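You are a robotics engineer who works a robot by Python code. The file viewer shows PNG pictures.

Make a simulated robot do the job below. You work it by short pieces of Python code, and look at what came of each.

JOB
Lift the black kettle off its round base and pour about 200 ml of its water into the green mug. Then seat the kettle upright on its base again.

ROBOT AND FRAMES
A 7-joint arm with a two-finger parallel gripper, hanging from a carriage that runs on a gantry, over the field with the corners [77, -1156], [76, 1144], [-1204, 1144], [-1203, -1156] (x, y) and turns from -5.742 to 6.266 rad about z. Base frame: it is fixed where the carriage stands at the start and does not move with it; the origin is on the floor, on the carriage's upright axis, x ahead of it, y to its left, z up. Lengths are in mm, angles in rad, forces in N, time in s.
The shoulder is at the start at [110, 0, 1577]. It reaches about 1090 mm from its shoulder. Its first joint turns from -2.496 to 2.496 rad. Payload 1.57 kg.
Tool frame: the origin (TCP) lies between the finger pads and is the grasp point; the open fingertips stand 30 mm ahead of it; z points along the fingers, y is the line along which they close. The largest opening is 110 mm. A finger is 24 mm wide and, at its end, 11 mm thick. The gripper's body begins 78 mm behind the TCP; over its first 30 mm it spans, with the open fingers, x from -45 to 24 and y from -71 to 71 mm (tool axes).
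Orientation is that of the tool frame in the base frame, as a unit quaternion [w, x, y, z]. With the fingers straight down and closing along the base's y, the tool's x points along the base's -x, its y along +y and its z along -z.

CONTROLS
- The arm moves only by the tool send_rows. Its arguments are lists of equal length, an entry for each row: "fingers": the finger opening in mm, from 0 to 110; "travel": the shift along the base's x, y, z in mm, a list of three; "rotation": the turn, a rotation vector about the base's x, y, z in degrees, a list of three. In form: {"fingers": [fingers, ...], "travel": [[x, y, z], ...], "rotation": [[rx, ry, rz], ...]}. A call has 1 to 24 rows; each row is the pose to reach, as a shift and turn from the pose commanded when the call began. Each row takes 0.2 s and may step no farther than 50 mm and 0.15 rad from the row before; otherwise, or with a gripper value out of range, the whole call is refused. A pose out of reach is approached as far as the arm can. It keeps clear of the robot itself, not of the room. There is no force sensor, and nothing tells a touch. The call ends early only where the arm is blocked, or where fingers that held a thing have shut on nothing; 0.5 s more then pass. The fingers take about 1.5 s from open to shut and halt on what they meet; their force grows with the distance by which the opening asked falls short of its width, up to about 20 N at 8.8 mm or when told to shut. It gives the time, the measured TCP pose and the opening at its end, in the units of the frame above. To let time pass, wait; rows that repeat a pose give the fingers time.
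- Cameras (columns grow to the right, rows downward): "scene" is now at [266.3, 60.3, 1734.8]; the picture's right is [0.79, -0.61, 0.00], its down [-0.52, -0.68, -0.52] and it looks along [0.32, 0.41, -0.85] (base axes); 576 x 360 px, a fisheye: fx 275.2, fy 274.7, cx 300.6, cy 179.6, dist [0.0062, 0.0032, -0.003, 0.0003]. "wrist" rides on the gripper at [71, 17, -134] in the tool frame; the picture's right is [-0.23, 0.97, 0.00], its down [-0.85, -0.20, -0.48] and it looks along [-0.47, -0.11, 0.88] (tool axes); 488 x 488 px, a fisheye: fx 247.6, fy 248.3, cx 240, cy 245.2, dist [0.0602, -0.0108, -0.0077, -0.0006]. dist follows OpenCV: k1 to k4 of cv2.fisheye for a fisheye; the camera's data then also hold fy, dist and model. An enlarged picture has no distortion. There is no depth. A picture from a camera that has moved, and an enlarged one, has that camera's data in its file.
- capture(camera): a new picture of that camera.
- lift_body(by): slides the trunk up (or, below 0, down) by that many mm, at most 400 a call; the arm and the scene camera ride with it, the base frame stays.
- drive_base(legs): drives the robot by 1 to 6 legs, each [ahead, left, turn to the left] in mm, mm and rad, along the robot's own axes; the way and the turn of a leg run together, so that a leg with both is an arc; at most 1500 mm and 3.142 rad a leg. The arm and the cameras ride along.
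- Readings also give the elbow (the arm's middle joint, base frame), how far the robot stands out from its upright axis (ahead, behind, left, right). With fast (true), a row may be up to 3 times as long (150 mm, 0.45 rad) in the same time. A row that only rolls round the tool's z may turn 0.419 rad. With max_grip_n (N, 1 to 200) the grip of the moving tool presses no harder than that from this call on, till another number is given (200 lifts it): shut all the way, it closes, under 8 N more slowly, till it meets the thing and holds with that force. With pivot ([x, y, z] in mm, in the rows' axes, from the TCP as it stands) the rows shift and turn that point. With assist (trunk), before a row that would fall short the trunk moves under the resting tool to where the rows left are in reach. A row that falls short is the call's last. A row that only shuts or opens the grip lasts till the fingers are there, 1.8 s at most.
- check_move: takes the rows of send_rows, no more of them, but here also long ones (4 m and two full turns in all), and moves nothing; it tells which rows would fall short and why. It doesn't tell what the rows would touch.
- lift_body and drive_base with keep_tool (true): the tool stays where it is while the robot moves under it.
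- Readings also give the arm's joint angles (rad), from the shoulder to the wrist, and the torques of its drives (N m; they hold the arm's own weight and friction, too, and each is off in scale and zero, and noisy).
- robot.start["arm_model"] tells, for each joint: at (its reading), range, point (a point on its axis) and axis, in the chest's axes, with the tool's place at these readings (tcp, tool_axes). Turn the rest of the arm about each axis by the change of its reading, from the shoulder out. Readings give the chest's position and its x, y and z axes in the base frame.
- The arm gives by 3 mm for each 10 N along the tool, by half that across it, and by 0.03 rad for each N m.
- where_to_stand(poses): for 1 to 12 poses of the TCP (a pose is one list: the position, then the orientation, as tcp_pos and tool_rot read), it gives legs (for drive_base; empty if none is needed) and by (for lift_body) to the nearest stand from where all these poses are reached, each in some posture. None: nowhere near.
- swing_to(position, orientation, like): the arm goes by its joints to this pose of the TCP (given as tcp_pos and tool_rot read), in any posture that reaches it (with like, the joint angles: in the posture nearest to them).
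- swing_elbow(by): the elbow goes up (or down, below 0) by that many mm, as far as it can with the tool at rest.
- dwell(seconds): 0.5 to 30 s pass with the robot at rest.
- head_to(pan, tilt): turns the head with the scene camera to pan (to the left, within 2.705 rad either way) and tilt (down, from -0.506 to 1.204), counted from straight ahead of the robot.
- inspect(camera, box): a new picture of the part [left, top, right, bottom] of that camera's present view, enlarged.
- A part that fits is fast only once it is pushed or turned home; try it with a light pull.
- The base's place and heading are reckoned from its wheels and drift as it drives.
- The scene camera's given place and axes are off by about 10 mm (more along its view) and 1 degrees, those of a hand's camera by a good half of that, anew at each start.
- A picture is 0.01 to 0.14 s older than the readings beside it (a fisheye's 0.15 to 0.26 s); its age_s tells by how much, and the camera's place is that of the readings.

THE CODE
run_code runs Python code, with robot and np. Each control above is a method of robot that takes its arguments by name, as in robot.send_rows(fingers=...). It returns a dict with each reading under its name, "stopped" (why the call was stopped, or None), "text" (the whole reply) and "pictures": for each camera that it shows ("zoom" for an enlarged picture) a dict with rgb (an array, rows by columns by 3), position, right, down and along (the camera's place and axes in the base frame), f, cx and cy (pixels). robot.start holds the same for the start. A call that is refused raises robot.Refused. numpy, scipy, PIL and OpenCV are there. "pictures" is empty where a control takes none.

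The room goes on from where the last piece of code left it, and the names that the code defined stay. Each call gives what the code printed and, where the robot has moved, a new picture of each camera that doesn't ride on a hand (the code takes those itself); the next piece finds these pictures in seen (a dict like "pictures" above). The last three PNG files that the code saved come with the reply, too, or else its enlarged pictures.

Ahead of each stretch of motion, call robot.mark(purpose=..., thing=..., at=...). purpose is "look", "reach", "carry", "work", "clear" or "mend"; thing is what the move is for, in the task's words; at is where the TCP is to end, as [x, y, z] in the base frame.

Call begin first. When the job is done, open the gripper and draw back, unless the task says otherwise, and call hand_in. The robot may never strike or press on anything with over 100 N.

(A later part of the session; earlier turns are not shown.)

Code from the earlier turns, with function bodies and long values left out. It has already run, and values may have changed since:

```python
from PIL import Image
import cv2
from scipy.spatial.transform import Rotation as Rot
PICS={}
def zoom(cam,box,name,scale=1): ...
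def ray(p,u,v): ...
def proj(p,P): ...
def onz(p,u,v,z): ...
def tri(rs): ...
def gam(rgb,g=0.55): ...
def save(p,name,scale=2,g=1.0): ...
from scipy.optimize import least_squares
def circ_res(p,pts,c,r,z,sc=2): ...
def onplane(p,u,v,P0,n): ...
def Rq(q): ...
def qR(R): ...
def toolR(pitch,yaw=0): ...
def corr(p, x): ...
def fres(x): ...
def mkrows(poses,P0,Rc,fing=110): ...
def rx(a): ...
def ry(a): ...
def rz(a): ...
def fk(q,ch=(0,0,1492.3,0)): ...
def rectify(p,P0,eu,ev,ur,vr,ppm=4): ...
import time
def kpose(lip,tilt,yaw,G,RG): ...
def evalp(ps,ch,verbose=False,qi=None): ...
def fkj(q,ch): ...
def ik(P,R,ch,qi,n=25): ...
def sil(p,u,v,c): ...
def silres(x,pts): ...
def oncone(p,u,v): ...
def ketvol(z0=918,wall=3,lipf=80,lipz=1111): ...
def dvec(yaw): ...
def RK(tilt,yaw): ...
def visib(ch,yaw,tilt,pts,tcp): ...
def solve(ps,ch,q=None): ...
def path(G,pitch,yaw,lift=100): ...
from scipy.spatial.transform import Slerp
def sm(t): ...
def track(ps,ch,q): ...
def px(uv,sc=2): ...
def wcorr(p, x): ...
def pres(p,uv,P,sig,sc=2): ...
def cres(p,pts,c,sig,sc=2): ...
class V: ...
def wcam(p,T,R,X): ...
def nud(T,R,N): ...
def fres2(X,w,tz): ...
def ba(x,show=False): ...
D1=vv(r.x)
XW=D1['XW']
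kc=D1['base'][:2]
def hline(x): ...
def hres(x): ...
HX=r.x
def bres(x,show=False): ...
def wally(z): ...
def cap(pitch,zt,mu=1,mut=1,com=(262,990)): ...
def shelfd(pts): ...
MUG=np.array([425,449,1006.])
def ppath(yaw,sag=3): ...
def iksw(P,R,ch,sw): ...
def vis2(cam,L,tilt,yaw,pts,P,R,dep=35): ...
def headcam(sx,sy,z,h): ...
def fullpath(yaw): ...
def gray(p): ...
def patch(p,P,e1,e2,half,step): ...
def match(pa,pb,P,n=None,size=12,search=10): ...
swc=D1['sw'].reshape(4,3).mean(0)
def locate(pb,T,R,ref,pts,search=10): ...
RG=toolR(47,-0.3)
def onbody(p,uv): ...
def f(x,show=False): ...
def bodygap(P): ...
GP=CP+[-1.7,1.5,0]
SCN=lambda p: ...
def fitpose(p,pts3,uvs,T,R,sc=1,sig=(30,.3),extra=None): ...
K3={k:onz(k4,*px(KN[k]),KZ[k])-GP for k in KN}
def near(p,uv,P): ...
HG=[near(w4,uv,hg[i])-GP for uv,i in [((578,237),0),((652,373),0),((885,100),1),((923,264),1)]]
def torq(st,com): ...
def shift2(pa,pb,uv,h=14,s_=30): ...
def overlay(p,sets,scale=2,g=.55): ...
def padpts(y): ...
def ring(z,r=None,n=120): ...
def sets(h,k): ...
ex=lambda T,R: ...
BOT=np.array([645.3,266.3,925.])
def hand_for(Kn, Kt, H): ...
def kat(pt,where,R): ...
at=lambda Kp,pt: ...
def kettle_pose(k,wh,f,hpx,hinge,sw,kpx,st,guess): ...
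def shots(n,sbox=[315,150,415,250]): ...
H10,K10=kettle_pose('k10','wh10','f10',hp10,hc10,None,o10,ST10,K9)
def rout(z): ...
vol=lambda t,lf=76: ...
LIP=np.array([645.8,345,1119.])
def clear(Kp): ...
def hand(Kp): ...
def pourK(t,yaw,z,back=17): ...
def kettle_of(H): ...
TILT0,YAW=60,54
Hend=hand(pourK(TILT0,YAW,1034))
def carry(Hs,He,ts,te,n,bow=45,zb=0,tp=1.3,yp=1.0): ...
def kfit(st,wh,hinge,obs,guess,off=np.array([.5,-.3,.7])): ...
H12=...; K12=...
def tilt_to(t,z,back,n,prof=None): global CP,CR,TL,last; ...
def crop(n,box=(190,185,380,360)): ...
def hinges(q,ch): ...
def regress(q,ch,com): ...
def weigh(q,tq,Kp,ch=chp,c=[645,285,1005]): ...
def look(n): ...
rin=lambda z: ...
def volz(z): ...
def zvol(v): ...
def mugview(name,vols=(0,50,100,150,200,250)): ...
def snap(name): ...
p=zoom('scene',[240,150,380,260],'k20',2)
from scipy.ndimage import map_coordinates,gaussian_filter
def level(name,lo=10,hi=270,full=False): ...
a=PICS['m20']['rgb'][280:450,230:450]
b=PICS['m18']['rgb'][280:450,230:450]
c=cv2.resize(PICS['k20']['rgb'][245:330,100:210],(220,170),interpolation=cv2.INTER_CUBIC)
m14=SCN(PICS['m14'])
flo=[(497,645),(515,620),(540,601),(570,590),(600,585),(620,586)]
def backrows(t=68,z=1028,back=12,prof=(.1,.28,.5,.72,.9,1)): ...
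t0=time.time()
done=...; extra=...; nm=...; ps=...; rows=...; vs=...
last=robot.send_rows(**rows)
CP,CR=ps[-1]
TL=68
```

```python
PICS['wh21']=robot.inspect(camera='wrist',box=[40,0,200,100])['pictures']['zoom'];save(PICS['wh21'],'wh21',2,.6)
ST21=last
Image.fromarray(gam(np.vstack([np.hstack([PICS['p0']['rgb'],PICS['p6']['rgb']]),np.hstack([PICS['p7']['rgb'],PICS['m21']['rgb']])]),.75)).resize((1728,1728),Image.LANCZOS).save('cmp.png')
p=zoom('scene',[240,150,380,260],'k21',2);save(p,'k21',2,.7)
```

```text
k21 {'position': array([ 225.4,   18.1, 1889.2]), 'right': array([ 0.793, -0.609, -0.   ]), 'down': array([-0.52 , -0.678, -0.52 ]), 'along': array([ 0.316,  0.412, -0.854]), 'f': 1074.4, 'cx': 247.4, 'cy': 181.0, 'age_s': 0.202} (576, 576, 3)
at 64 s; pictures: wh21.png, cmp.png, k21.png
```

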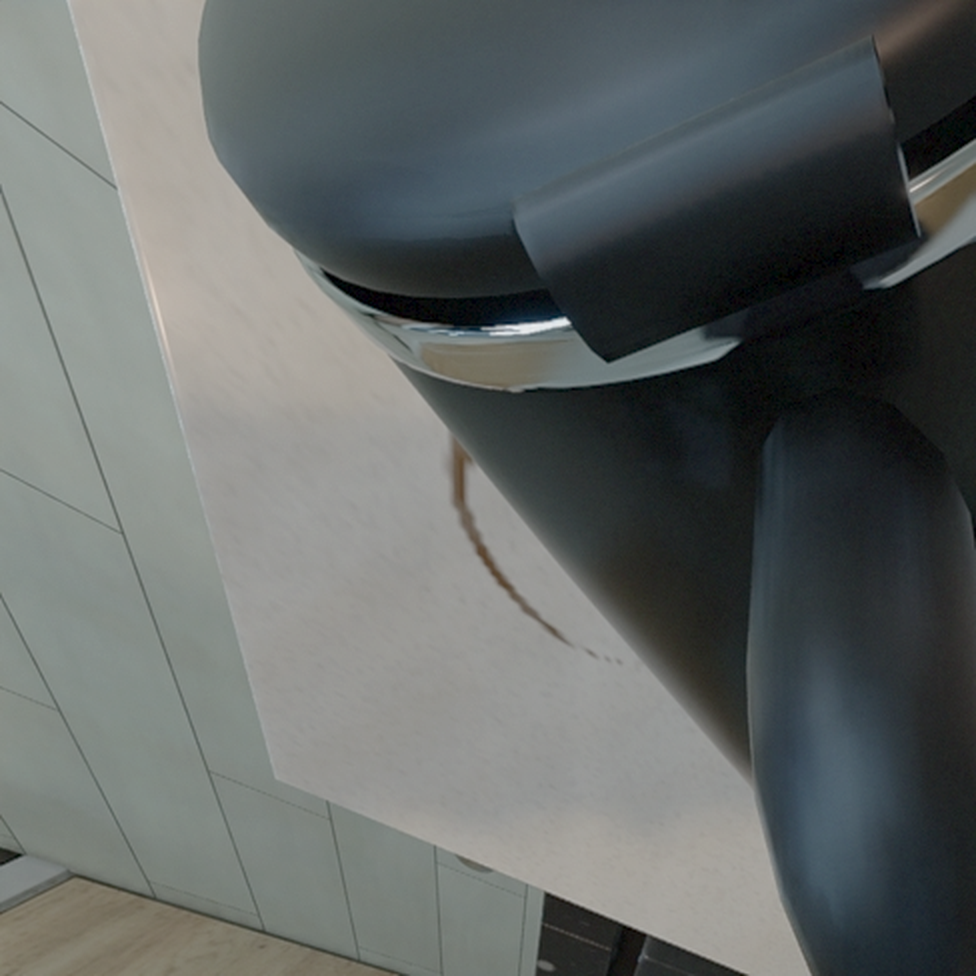

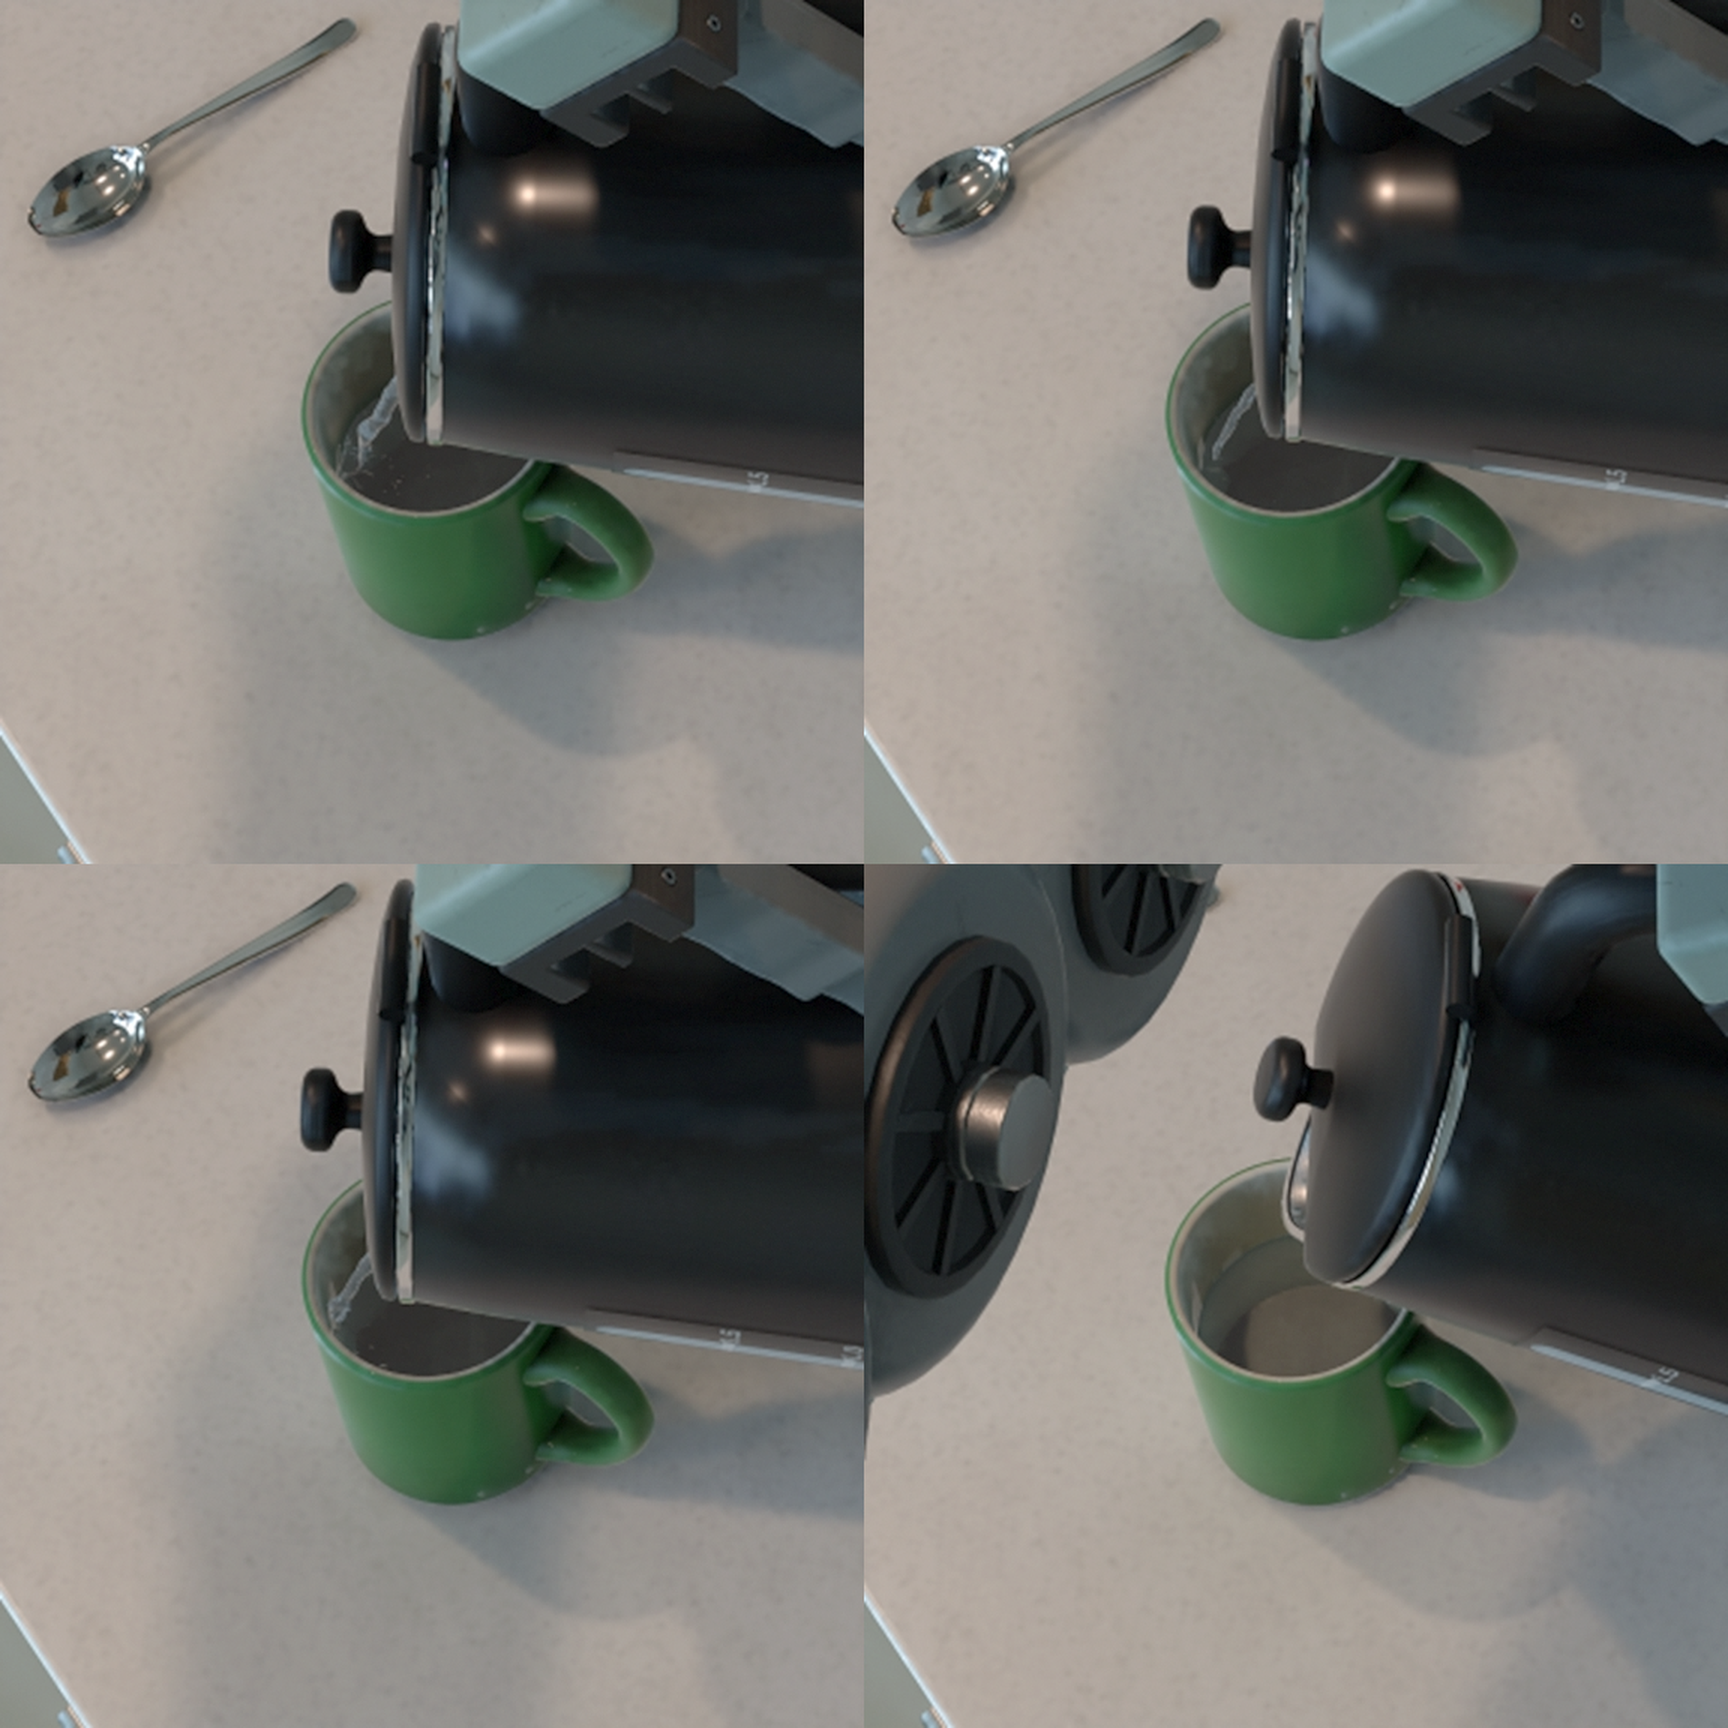

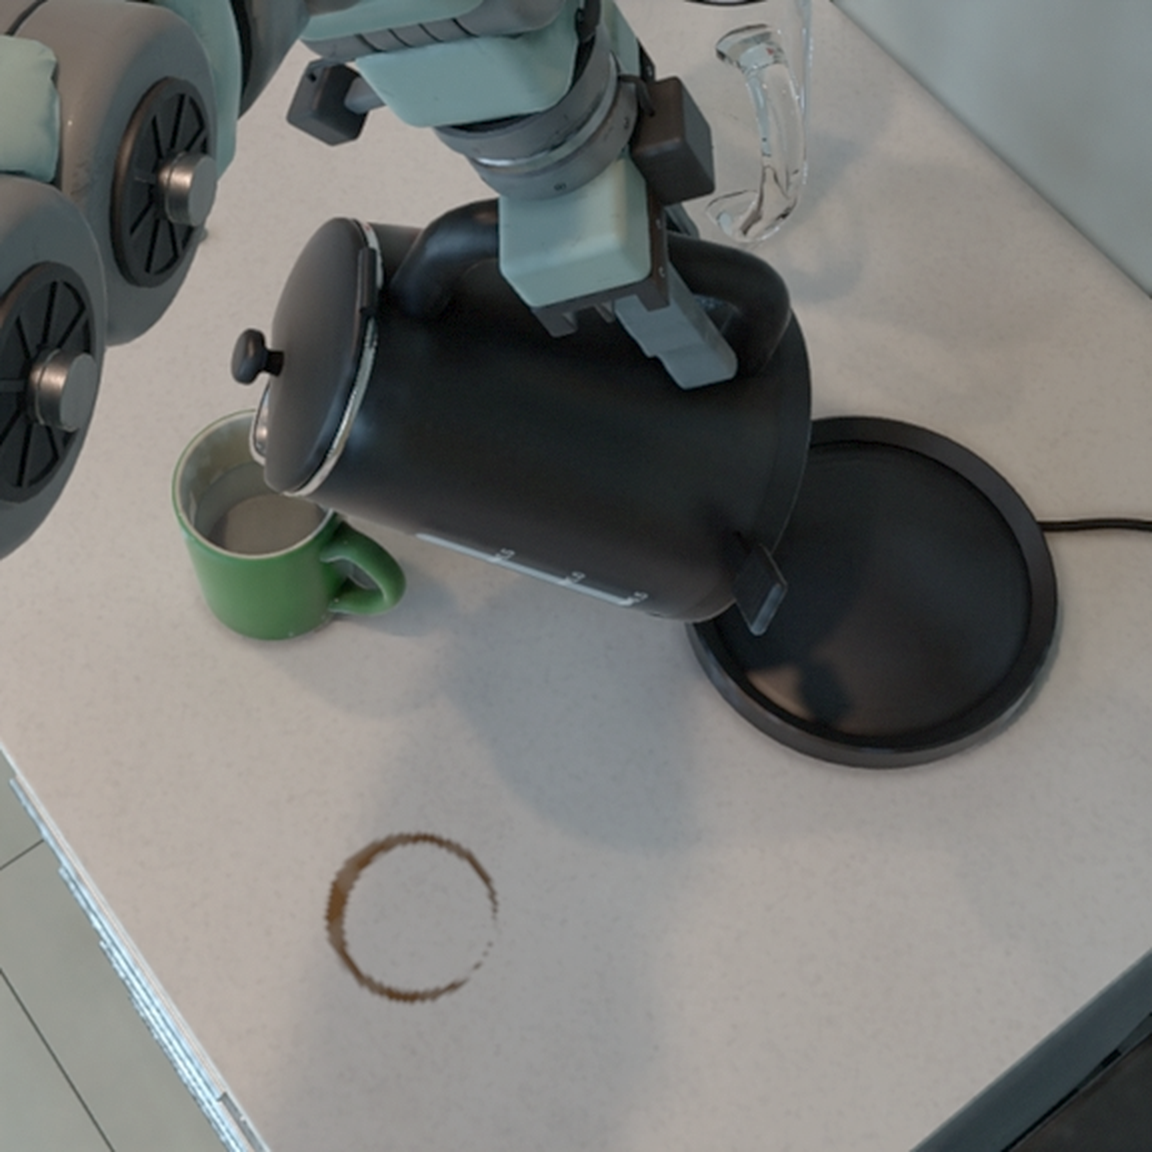

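```python
hc21=[(512,205),(609,363),(874,34),(921,236)]
GC2=np.array([644.8,144.5,1034.]);gct=H12[1].inv().apply(at(K12,GC2)-H12[0]);print('grip centre in tool',gct)
def kfit2(Hs,wh,hinge,obs,guess,hs=1.):
    def f(x):
        H=nud(*Hs,x[:6]);Kp=nud(*guess,x[6:]);rel=((H[1]*RG.inv()).inv()*Kp[1]).as_rotvec()
        r=[pres(wcam(PICS[wh],*H,XW),uv,Kp[0]+Kp[1].apply(P),.15) for P,uv in zip(HG,hinge)] if wh else []
        return np.concatenate(r+[pres(p,uv,at(Kp,P),.7) for p,uv,P in obs]+[x[:3]/hs,x[3:6]/.003,(H[1].inv().apply(at(Kp,GC2)-H[0])-gct)/.7,rel[1:]/.006])
    r=least_squares(f,np.zeros(12),x_scale='jac',loss='soft_l1');H=nud(*Hs,r.x[:6]);Kp=nud(*guess,r.x[6:])
    up=Kp[1].apply([0,0,1]);L=at(Kp,LIP)-MUG;hl=H[1].inv().apply(at(Kp,hline(HX))-H[0])
    print('tilt %.2f in-hand'%np.degrees(np.arccos(up[2])),np.degrees(((H[1]*RG.inv()).inv()*Kp[1]).as_rotvec()),'lip',np.round([L@dvec(YAW),L@dvec(YAW+90),L[2]],1),'hand off',r.x[:3],'gc',H[1].inv().apply(at(Kp,GC2)-H[0])-gct,'body clr %.1f'%(np.hypot(np.maximum(hl[:,0]-24,0),np.maximum(hl[:,2]+78,0)).min()-10),'res',np.abs(r.fun).max().round(1))
    return H,Kp
OFF=np.array([3.5,-1.2,.8])
m21=SCN(PICS['m21']);k21=SCN(PICS['k21'])
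c2=lambda u,v:((u%864)*4/3,(v%864)*4/3)
kfit2((np.array(ST21['tcp_pos'])+OFF,Rq(ST21['tool_rot'])),'wh21',hc21,[],kettle_of((CP,CR)))
H21,K21=kfit2((np.array(ST21['tcp_pos'])+OFF,Rq(ST21['tool_rot'])),'wh21',hc21,[(m21,c2(1459,1011),K3['hl']+GP),(m21,c2(1267,1078),K3['knob']+GP),(k21,(755,586),swc)],kettle_of((CP,CR)))
print('cmd',CP)
for nm,t,z,b,uv in [('m20',81.5,1022,11,None),('p0',86.6,1021,10,c2(424,157)),('p6',86.6,1021,10,c2(1285,154)),('p7',88.9,1021,10,c2(392,1014))]:
    H=hand(pourK(t,YAW,z,b))
    if uv is None: kfit2(H,'wh20',[(586,264),(659,398),(894,128),(932,294)],[],kettle_of(H))
    else: kfit2((H[0]+H21[0]-CP,H[1]),None,None,[(SCN(PICS[nm]),uv,K3['hl']+GP),(SCN(PICS[nm]),{'p0':c2(331,251),'p6':c2(1189,247),'p7':c2(302,1109)}[nm],K3['knob']+GP)],kettle_of(H),.5)
# the settled level
e21=[(190+u/5,185+v/5) for u,v in [(440,318),(380,338),(320,368),(265,410),(220,463),(188,530),(170,600)]]
for r_ in [34.5,35,35.5]:
    r=least_squares(lambda x:cres(m21,[(u-.5,v-.5) for u,v in e21],np.r_[MUG[:2],x,r_],.5,1),[960]);print(r_,r.x,volz(r.x[0]),np.round(r.fun,1))
```

```text
grip centre in tool [  0.965  -0.281 -35.497]
tilt 63.85 in-hand [ 3.834  0.007 -0.077] lip [-2.1 -2.7 32.3] hand off [ 0. -0.  0.] gc [ 0.257  0.627 -0.043] body clr 0.7 res 0.9
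tilt 63.43 in-hand [ 4.199 -0.086 -0.131] lip [-0.3 -2.9 33.2] hand off [-0.644  0.66   0.175] gc [0.35  0.749 0.455] body clr 0.9 res 1.5
cmd [ 570.511  345.002 1149.376]
tilt 81.38 in-hand [-0.644  0.118 -0.08 ] lip [-8.1 -3.  14.8] hand off [0. 0. 0.] gc [ 0.29   0.093 -0.055] body clr 4.3 res 0.7
tilt 83.78 in-hand [ 2.045 -0.081  0.015] lip [-2.3 -3.  18.1] hand off [ 0.228 -0.196 -0.043] gc [-0.386 -0.05   0.54 ] body clr 2.2 res 1.9
tilt 83.09 in-hand [ 2.74  -0.053 -0.017] lip [-0.1 -3.3 19.5] hand off [ 0.27  -0.181 -0.03 ] gc [-0.454  0.004  0.549] body clr 1.6 res 1.8
tilt 83.93 in-hand [ 4.197 -0.069  0.003] lip [ 5.  -3.1 21.5] hand off [ 0.239 -0.184 -0.039] gc [-0.37  -0.026  0.56 ] body clr 0.5 res 1.8
34.5 [966.126] 177.54153079711236 [-0.3 -0.   0.4  0.6  0.4 -0.7 -1.2]
35 [965.026] 173.32065663203952 [-0.1  0.1  0.5  0.6  0.3 -1.  -1.7]
35.5 [963.928] 169.11062835943065 [ 0.1  0.3  0.6  0.7  0.2 -1.2 -2.2]
at 64 s; pictures: none, as the robot has not moved
```

```python
HREF,KREF=(CP.copy(),CR),K21
print(robot.check_move(**mkrows([hand(pourK(t,YAW,1022,12)) for t in [70,77,84.6,88]],CP,CR,0))['text'])
tilt_to(84.6,1022,12,11,prof=[.05,.17,.33,.5,.65,.78,.87,.93,.97,.99,1])
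snap('m22');PICS['wh22']=robot.inspect(camera='wrist',box=[40,0,200,100])['pictures']['zoom'];ST22=last
mugview('m22',(150,200,250));save(PICS['wh22'],'wh22',2,.6)
```

```text
every row is in reach
clear [25.419 43.637]
66.7 None [535.7, 366.0, 1187.3] [ 535.816  365.618 1189.223] [-0.149  0.405  0.286] [-1.796, 0.38, 0.456, 0.042, -0.459, -0.489, 1.616] [0.6, 22.8, 11.53, 16.1, -4.51, 0.72, -0.2]
at 67 s; pictures: scene, m22v.png, wh22.png
```

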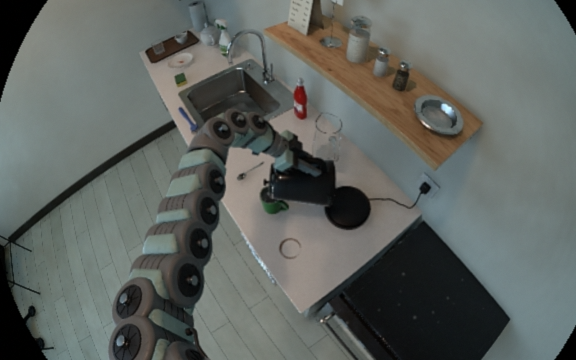

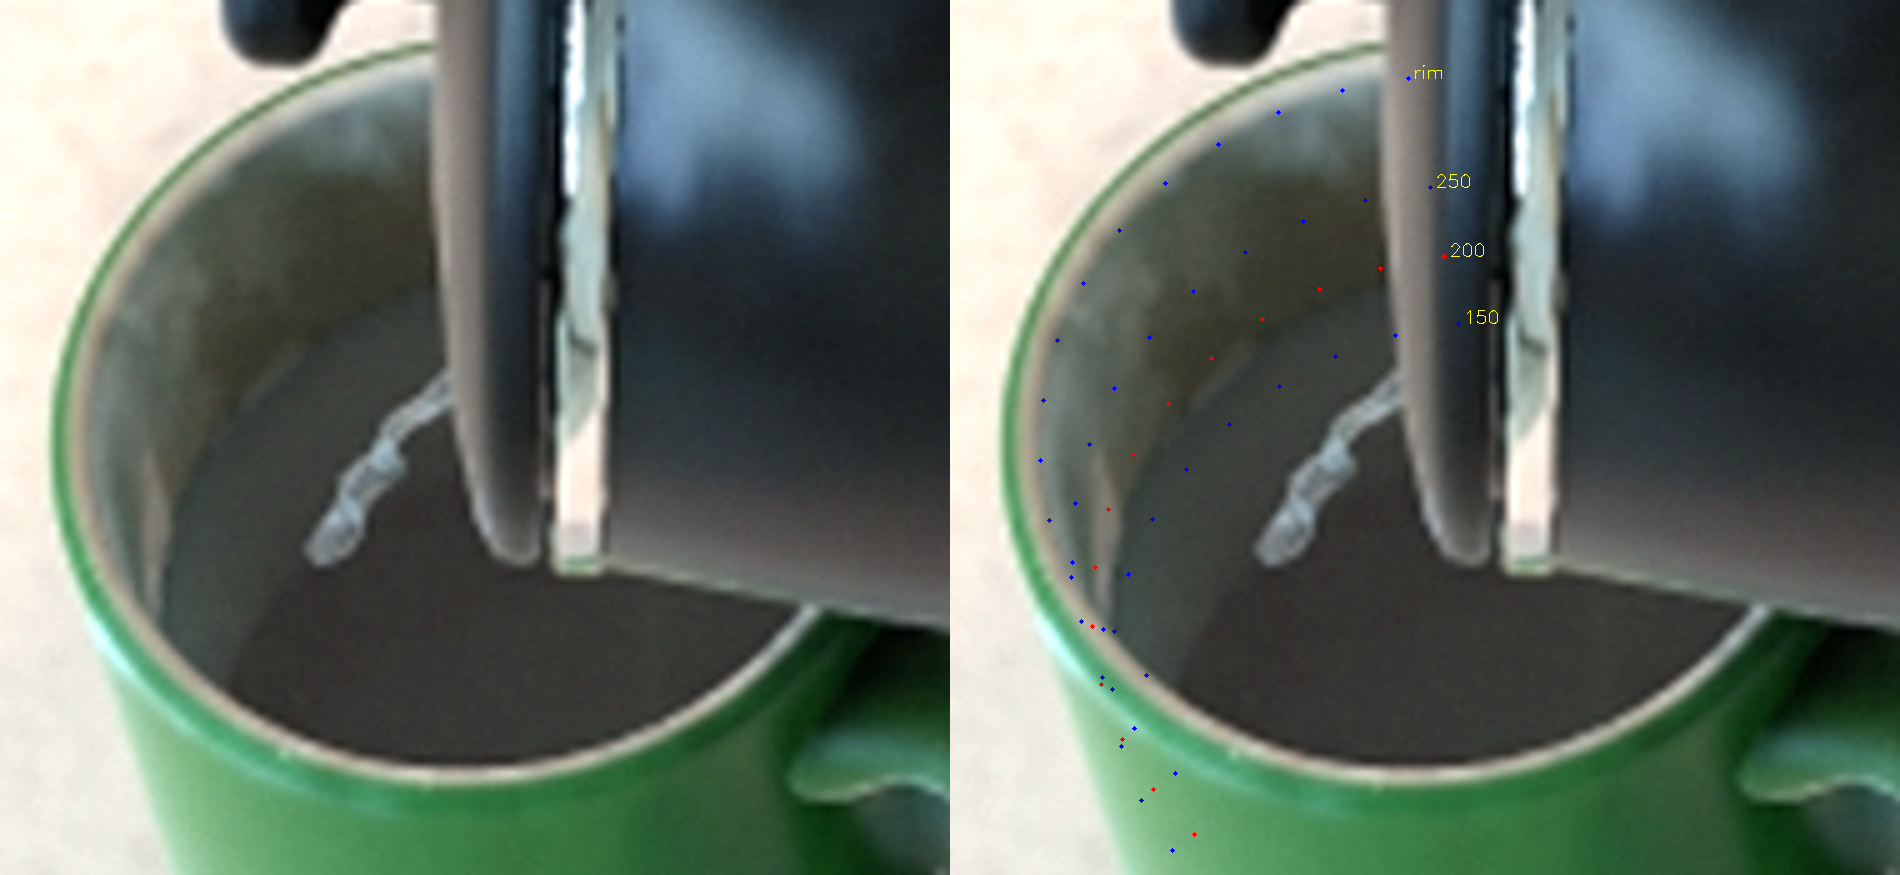

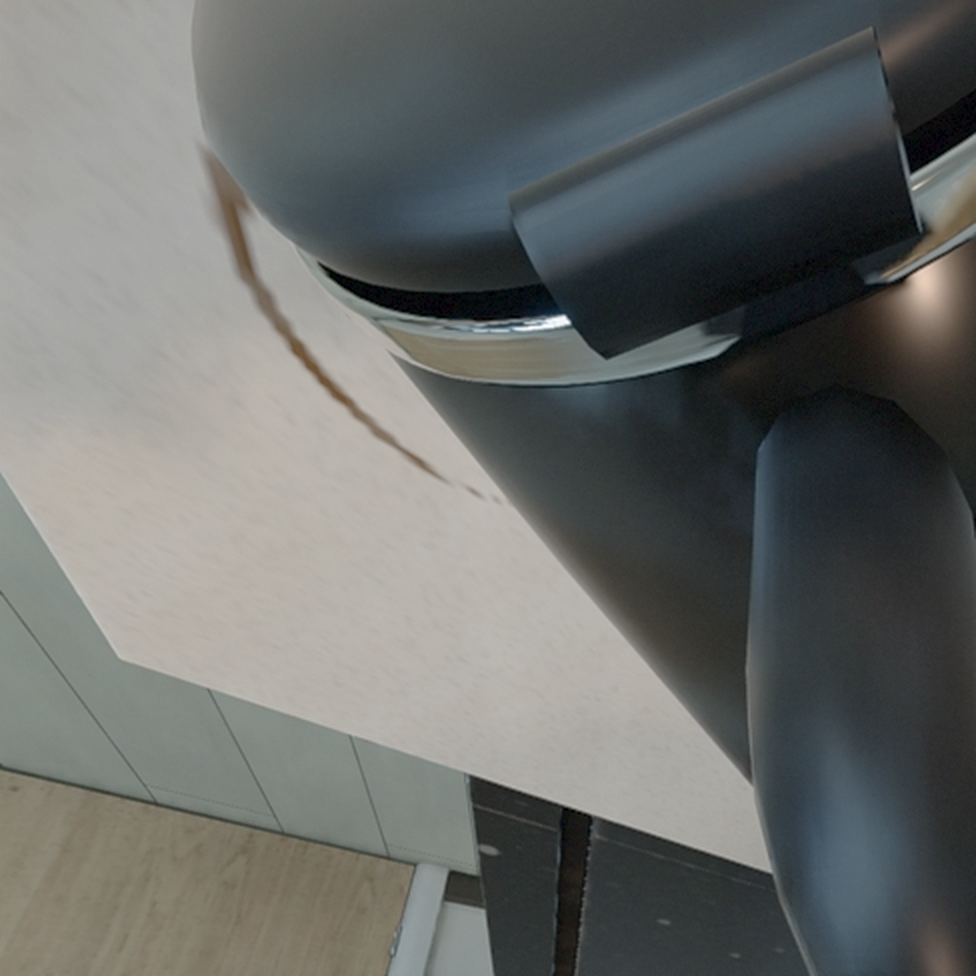

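```python
snap('m23');mugview('m23',(150,200,250));print(level('m23',120,250))
```

```text
(189, 4.2, 0.8)
at 70 s; pictures: m23v.png
```

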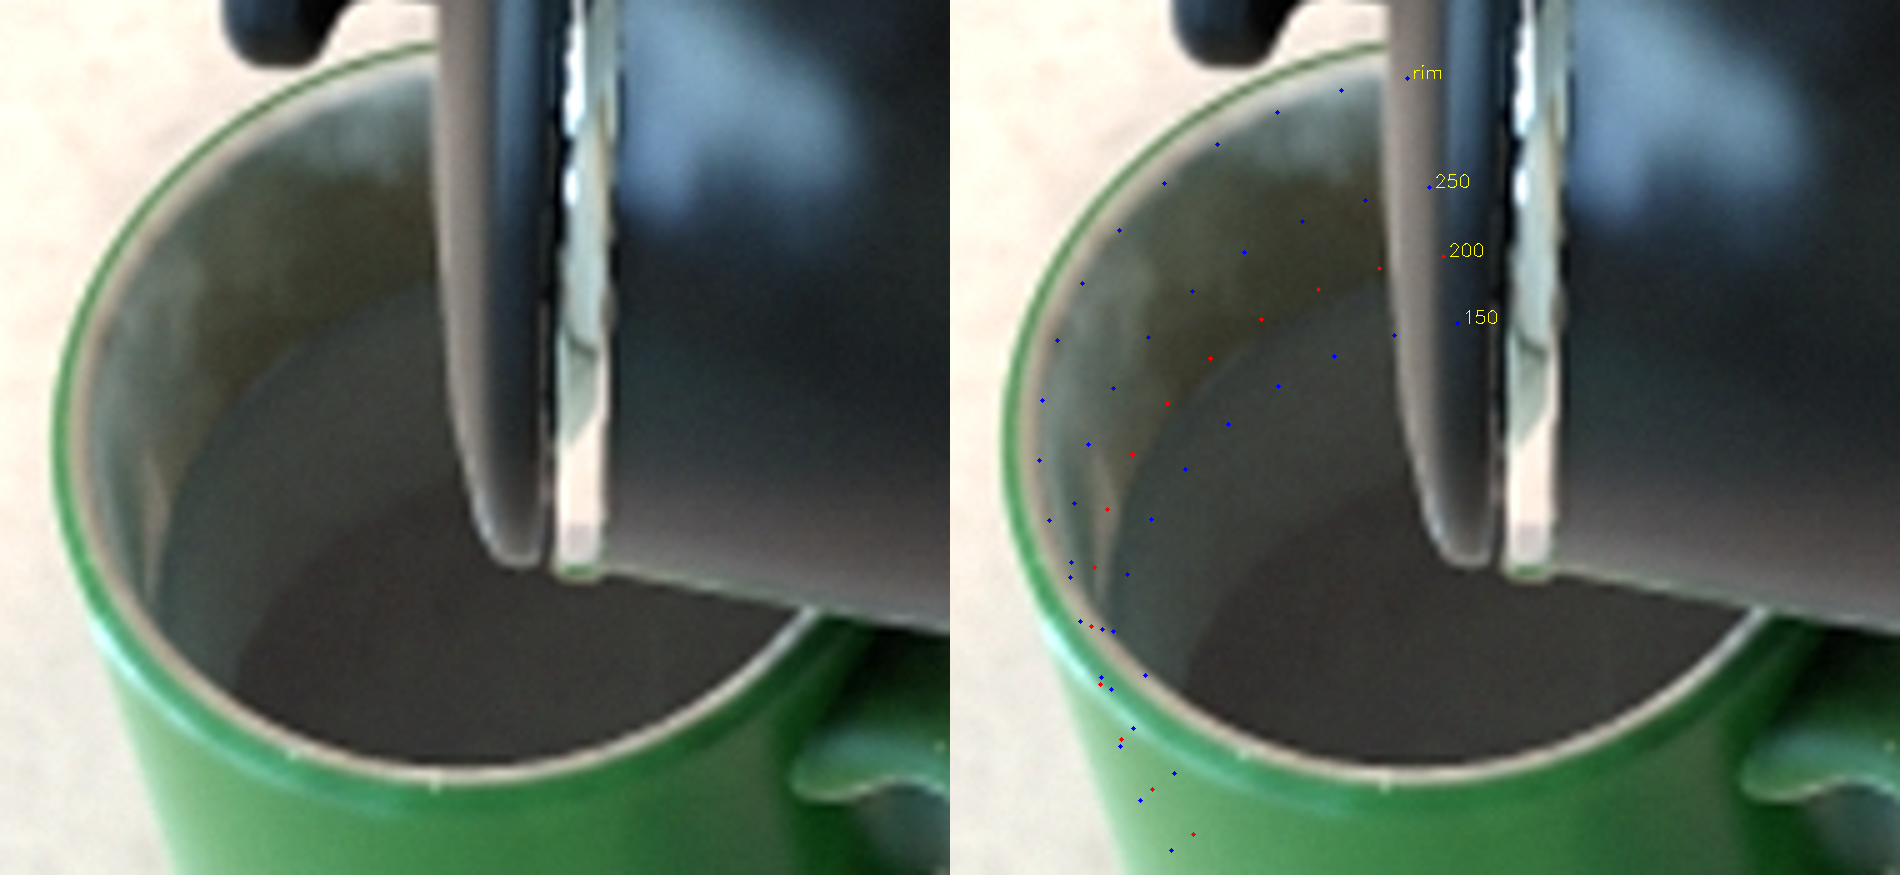

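```python
chn=(*last['chest position'],0)
HA,KA=(CP.copy(),CR),kettle_of((CP,CR))                 # as held now
Hc12=Hend                                               # commanded pose when K12 was measured
Rx=Rot.from_rotvec(np.radians(-1.3)*K12[1].apply([1,0,0]));pv=np.array([645,160,1000.])
KB=kat(pv,at(K12,pv),Rx*K12[1]);HB=Hc12                 # as it will hang against the fingertips again
SEAT=BOT+[0,0.7,0]
HREF,KREF=HB,KB
Hup=hand(kat(BOT,SEAT+[0,0,27],RK(0,0)));print(Hup[0],np.degrees((Hup[1]*RG.inv()).as_rotvec()))
H60=hand(pourK(63,YAW,1034,17))
dense=[];sl=Slerp([0,1],Rot.concatenate([CR,H60[1]]));lt=CR.inv().apply(at(KA,LIP)-CP);l0=CP+CR.apply(lt);l1=H60[0]+H60[1].apply(lt)
for a in np.linspace(0,1,30):dense.append((l0+(l1-l0)*a-sl(a).apply(lt),sl(a)))
dense+=carry(Hup,H60,0,63,80,bow=72,zb=17,tp=1.3,yp=1.45)[::-1][1:]
sd_=np.r_[0,np.cumsum([np.linalg.norm(b[0]-a[0])/200+(b[1]*a[1].inv()).magnitude() for a,b in zip(dense,dense[1:])])];sd_/=sd_[-1]
sl=Slerp(sd_,Rot.concatenate([d[1] for d in dense]));DP=np.array([d[0] for d in dense])
v=np.minimum(1,np.minimum((np.arange(24)+.6)/3.5,(23.5-np.arange(24))/7));u=np.minimum(np.cumsum(v)/v.sum(),1)
ps=[(np.array([np.interp(a,sd_,DP[:,k]) for k in range(3)]),sl(a)) for a in u]
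sd=[min(shelfd(r_[2]) for r_ in [iksw(P,R,chn,sw) for sw in [0,-.6,-1.2]]) for P,R in ps]
clB=np.array([clear(kettle_of(H)) for H in ps]);HREF,KREF=HA,KA;clA=np.array([clear(kettle_of(H)) for H in ps]);HREF,KREF=HB,KB
print(np.round(sd),np.round(clA.T),np.round(clB.T),sep='\n')
rows=mkrows(ps,CP,CR,0);c=robot.check_move(**rows);print(c['text'])
print(robot.check_move(**mkrows(ps[1::2]+[(Hup[0]-[0,0,29],Hup[1])],CP,CR,0))['text'])
if 'every row' in c['text'] and min(sd)>80 and clA.min()>14 and clB[4:].min()>14 and clB.min()>8:
    robot.mark(purpose='carry',thing='black kettle',at=list(map(float,ps[-1][0])))
    last=robot.send_rows(**rows);CP,CR=ps[-1];print(last['text']);ST24=last
    shots(24)
```

```text
[ 647.193  170.436 1036.992] [ 2.059  0.079 -0.095]
[221. 216. 201. 180. 158. 134. 124. 117. 111. 105. 100.  96.  90.  86.  86.  84.  93. 107. 122. 136. 147. 157. 163. 165.]
[[ 26.  28.  32.  35.  34.  33.  31.  30.  28.  24.  20.  18.  20.  25.  34.  46.  62.  80.  96. 111. 123. 132. 138. 140.]
 [ 69.  63.  53.  60.  47.  35.  34.  35.  37.  40.  44.  48.  53.  57.  55.  50.  48.  46.  42.  35.  30.  26.  24.  23.]]
[[ 12.  14.  17.  21.  25.  28.  32.  32.  32.  30.  28.  27.  29.  34.  41.  52.  66.  83.  99. 113. 125. 134. 140. 142.]
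 [ 80.  73.  61.  45.  30.  36.  33.  32.  32.  33.  35.  37.  40.  43.  40.  36.  31.  29.  26.  25.  23.  21.  20.  19.]]
every row is in reach
would fall short: row 13 (row 13: the arm can't take that pose from this posture; short by 8.0 mm and 0.0 rad; the last pose is in reach with the trunk moved by -50.0 mm; with assist the robot looks for a place from which the rows are in reach)
time_s: 78.6
tcp_pos: [645.8, 170.3, 1035.4]
tool_rot: [-0.265, 0.657, 0.654, 0.267]
gripper_width: 22.8
joint angles: [-0.396, 0.356, 0.237, -0.016, 1.051, -0.436, 1.11]
joint torques: [0.9, 38.83, 4.53, 13.14, 3.59, -3.18, -0.26]
elbow: [466.6, -20.2, 1356.5]
joints allow a turn about the tool's z of: [1.92, -4.363]
trunk travel left (down, up): [-584.0, 11.0]
robot x, y, heading: [-39.7, -43.9, -0.003]
stands out: [752.0, 140.0, 242.0, 100.0]
chest position: [-40.9, -41.9, 1649.5]
chest axes: [[1.0, 0.0, -0.0008], [0.0, 1.0, -0.0002], [0.0008, 0.0002, 1.0]]
head pan, tilt: [0.916, 1.023]
at 79 s; pictures: scene, k24.png, wh24.png, f24.png
```

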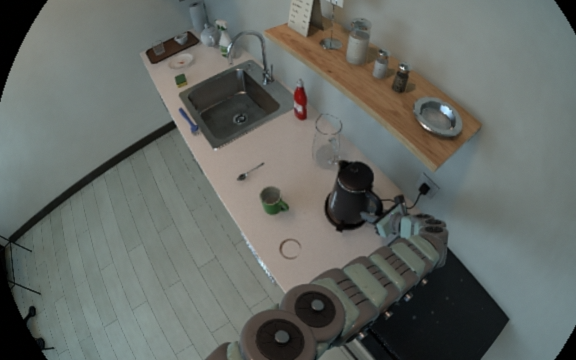

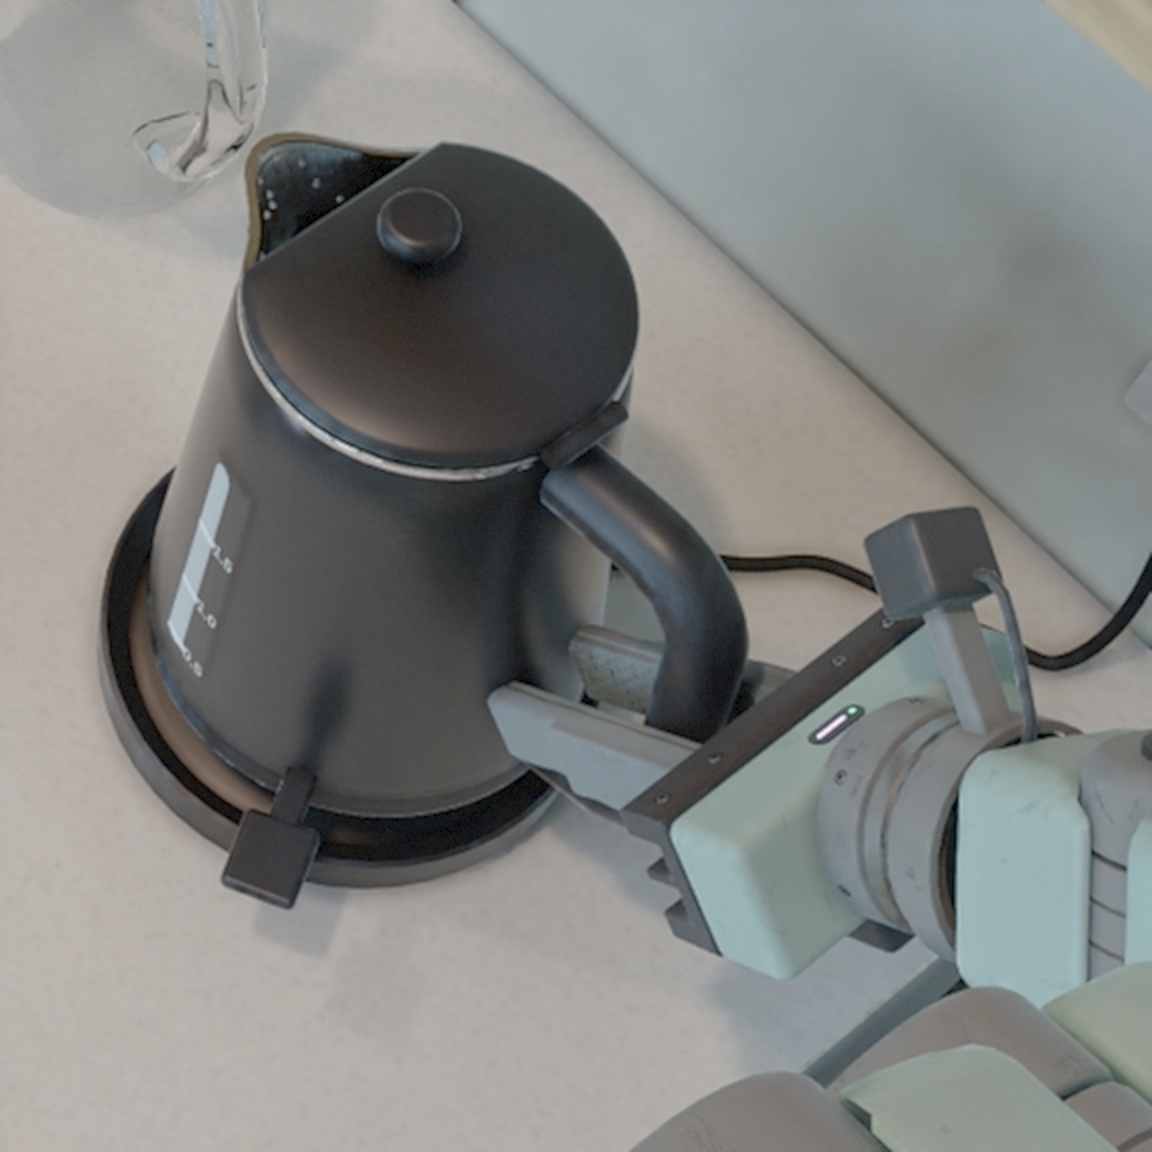

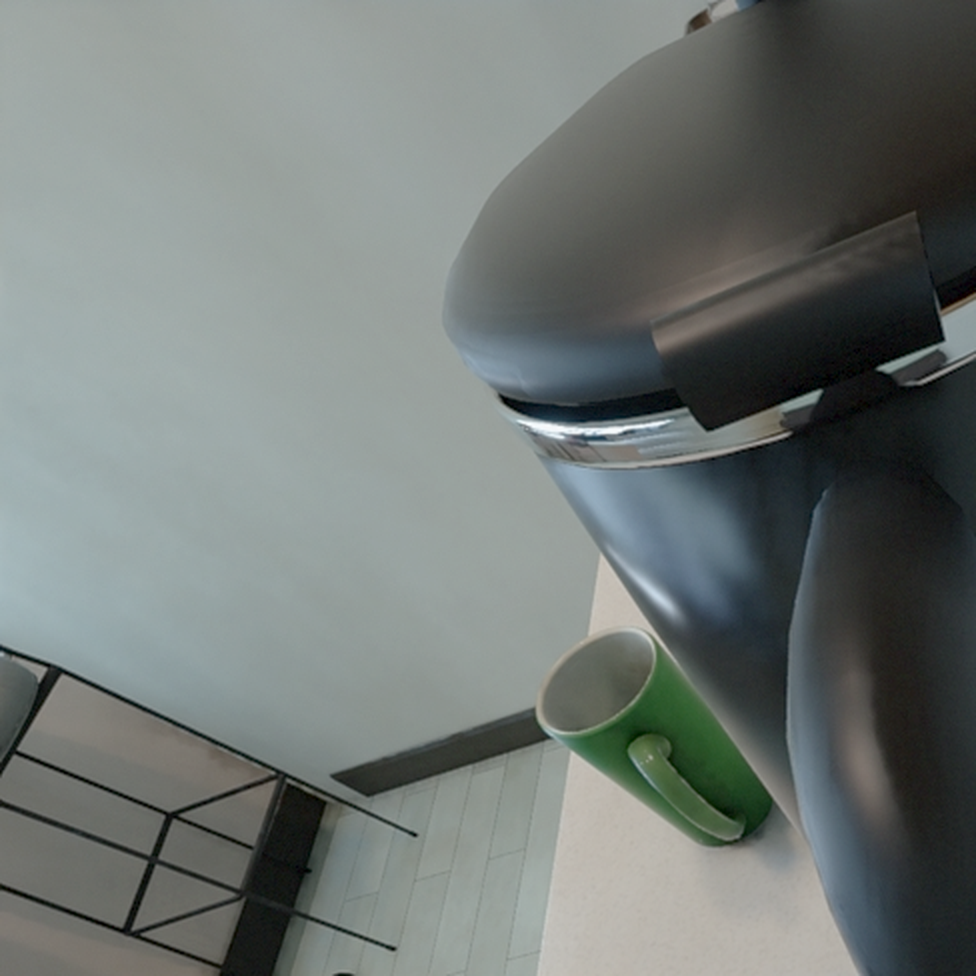

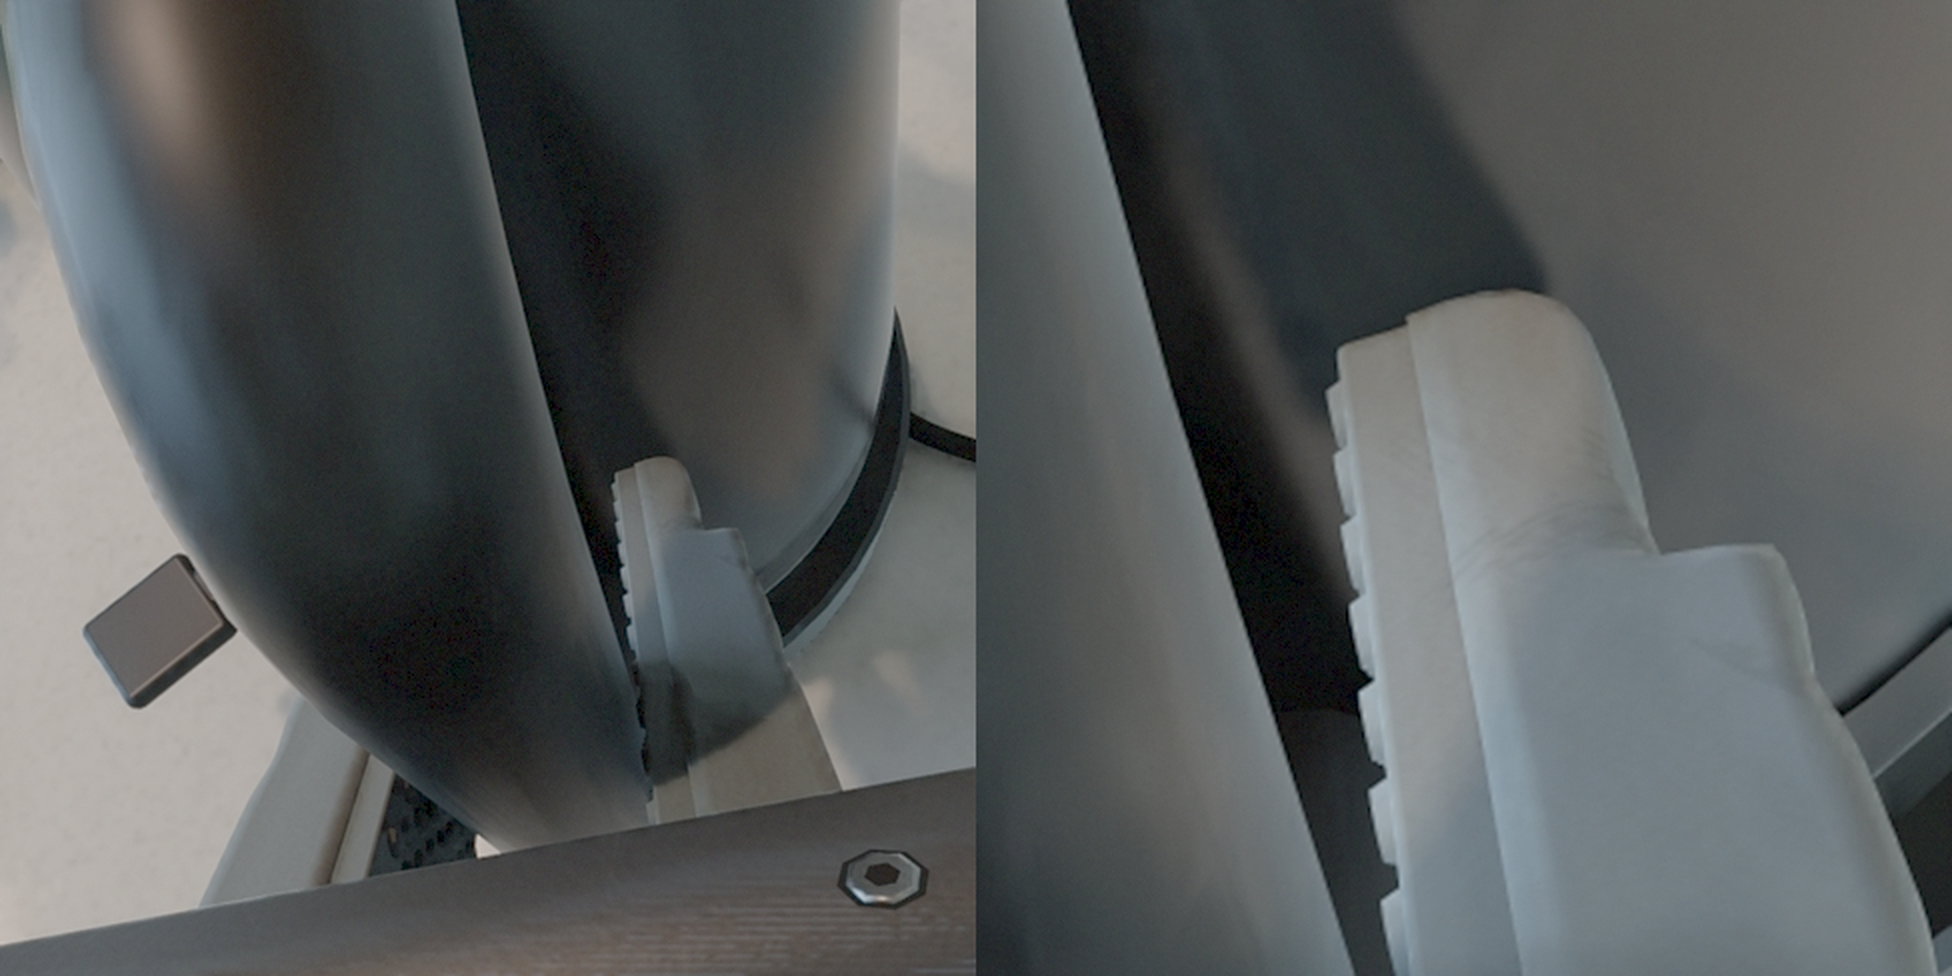

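```python
o24=dict(hl=(549,460),hr=(620,410),knob=(420,225),ll=(246,270),lr=(442,142),sw1=(246,809),sw2=(319,831),sw3=(293,902),sw4=(222,879),g2=(193,591),g3=(208,533))
hc24=[(651,322),(707,432),(916,211),(945,340)]
H24,K24=kettle_pose('k24','wh24','f24',[(887,621),(838,660),(714,758),(662,798),(852,711)],hc24,(154,628),o24,ST24,kettle_of((CP,CR)))
k24=SCN(PICS['k24'])
print('base',least_squares(lambda x:cres(k24,[(173,469),(135,512),(110,570),(103,630),(117,700),(155,768),(222,828),(350,862),(430,859),(520,818)],np.r_[x,D1['base'][2:]],1),kc).x)
f24=wcam(PICS['f24'],*H24,XW)
print('base by hand cam',least_squares(lambda x:cres(f24,[(897,310),(909,365),(909,420),(897,480),(870,545),(830,602),(788,647)],np.r_[x,D1['base'][2:]],1),kc).x)
print('kettle bottom by hand cam',least_squares(lambda x:cres(f24,[(880,410),(868,460),(845,510),(815,555),(772,595)],np.r_[x,at(K24,np.array([700,210,932.]))[2],78],1),kc).x)
f10=wcam(PICS['f10'],*H10,XW)
robot.mark(purpose='carry',thing='black kettle',at=list(map(float,CP-[0,0,26])))
last=robot.lift_body(by=-45,keep_tool=True);print(last['text']);ST25=last
shots(25)
```

```text
hand [ 646.906  170.691 1036.664] [ 1.167 -0.092  0.009] 
kettle [ 1.549  1.782 27.38 ] [-3.821 -0.029 -0.328] 2.8 bottom [ 2.161 -3.898 20.742]
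tip on kettle [645.323 199.053 998.445] in hand [-4.989  0.06  -0.333]
base [645.871 267.661]
base by hand cam [646.309 267.142]
kettle bottom by hand cam [646.305 261.609]
time_s: 80.4
tcp_pos: [646.8, 170.1, 1034.5]
tool_rot: [-0.269, 0.654, 0.654, 0.27]
gripper_width: 22.8
joint angles: [-0.602, 0.403, 0.377, -0.073, 1.056, -0.454, 1.002]
joint torques: [0.01, 38.16, 4.37, 12.87, 3.68, -4.5, -0.29]
elbow: [475.3, -6.6, 1368.4]
trunk travel left (down, up): [-539.0, 56.0]
robot x, y, heading: [-39.7, -43.9, -0.003]
stands out: [753.0, 140.0, 241.0, 106.0]
chest position: [-41.9, -42.5, 1607.7]
chest axes: [[1.0, 0.0, -0.0009], [0.0, 1.0, -0.0004], [0.0009, 0.0004, 1.0]]
head pan, tilt: [0.916, 1.023]
at 80 s; pictures: scene, k25.png, wh25.png, f25.png
```

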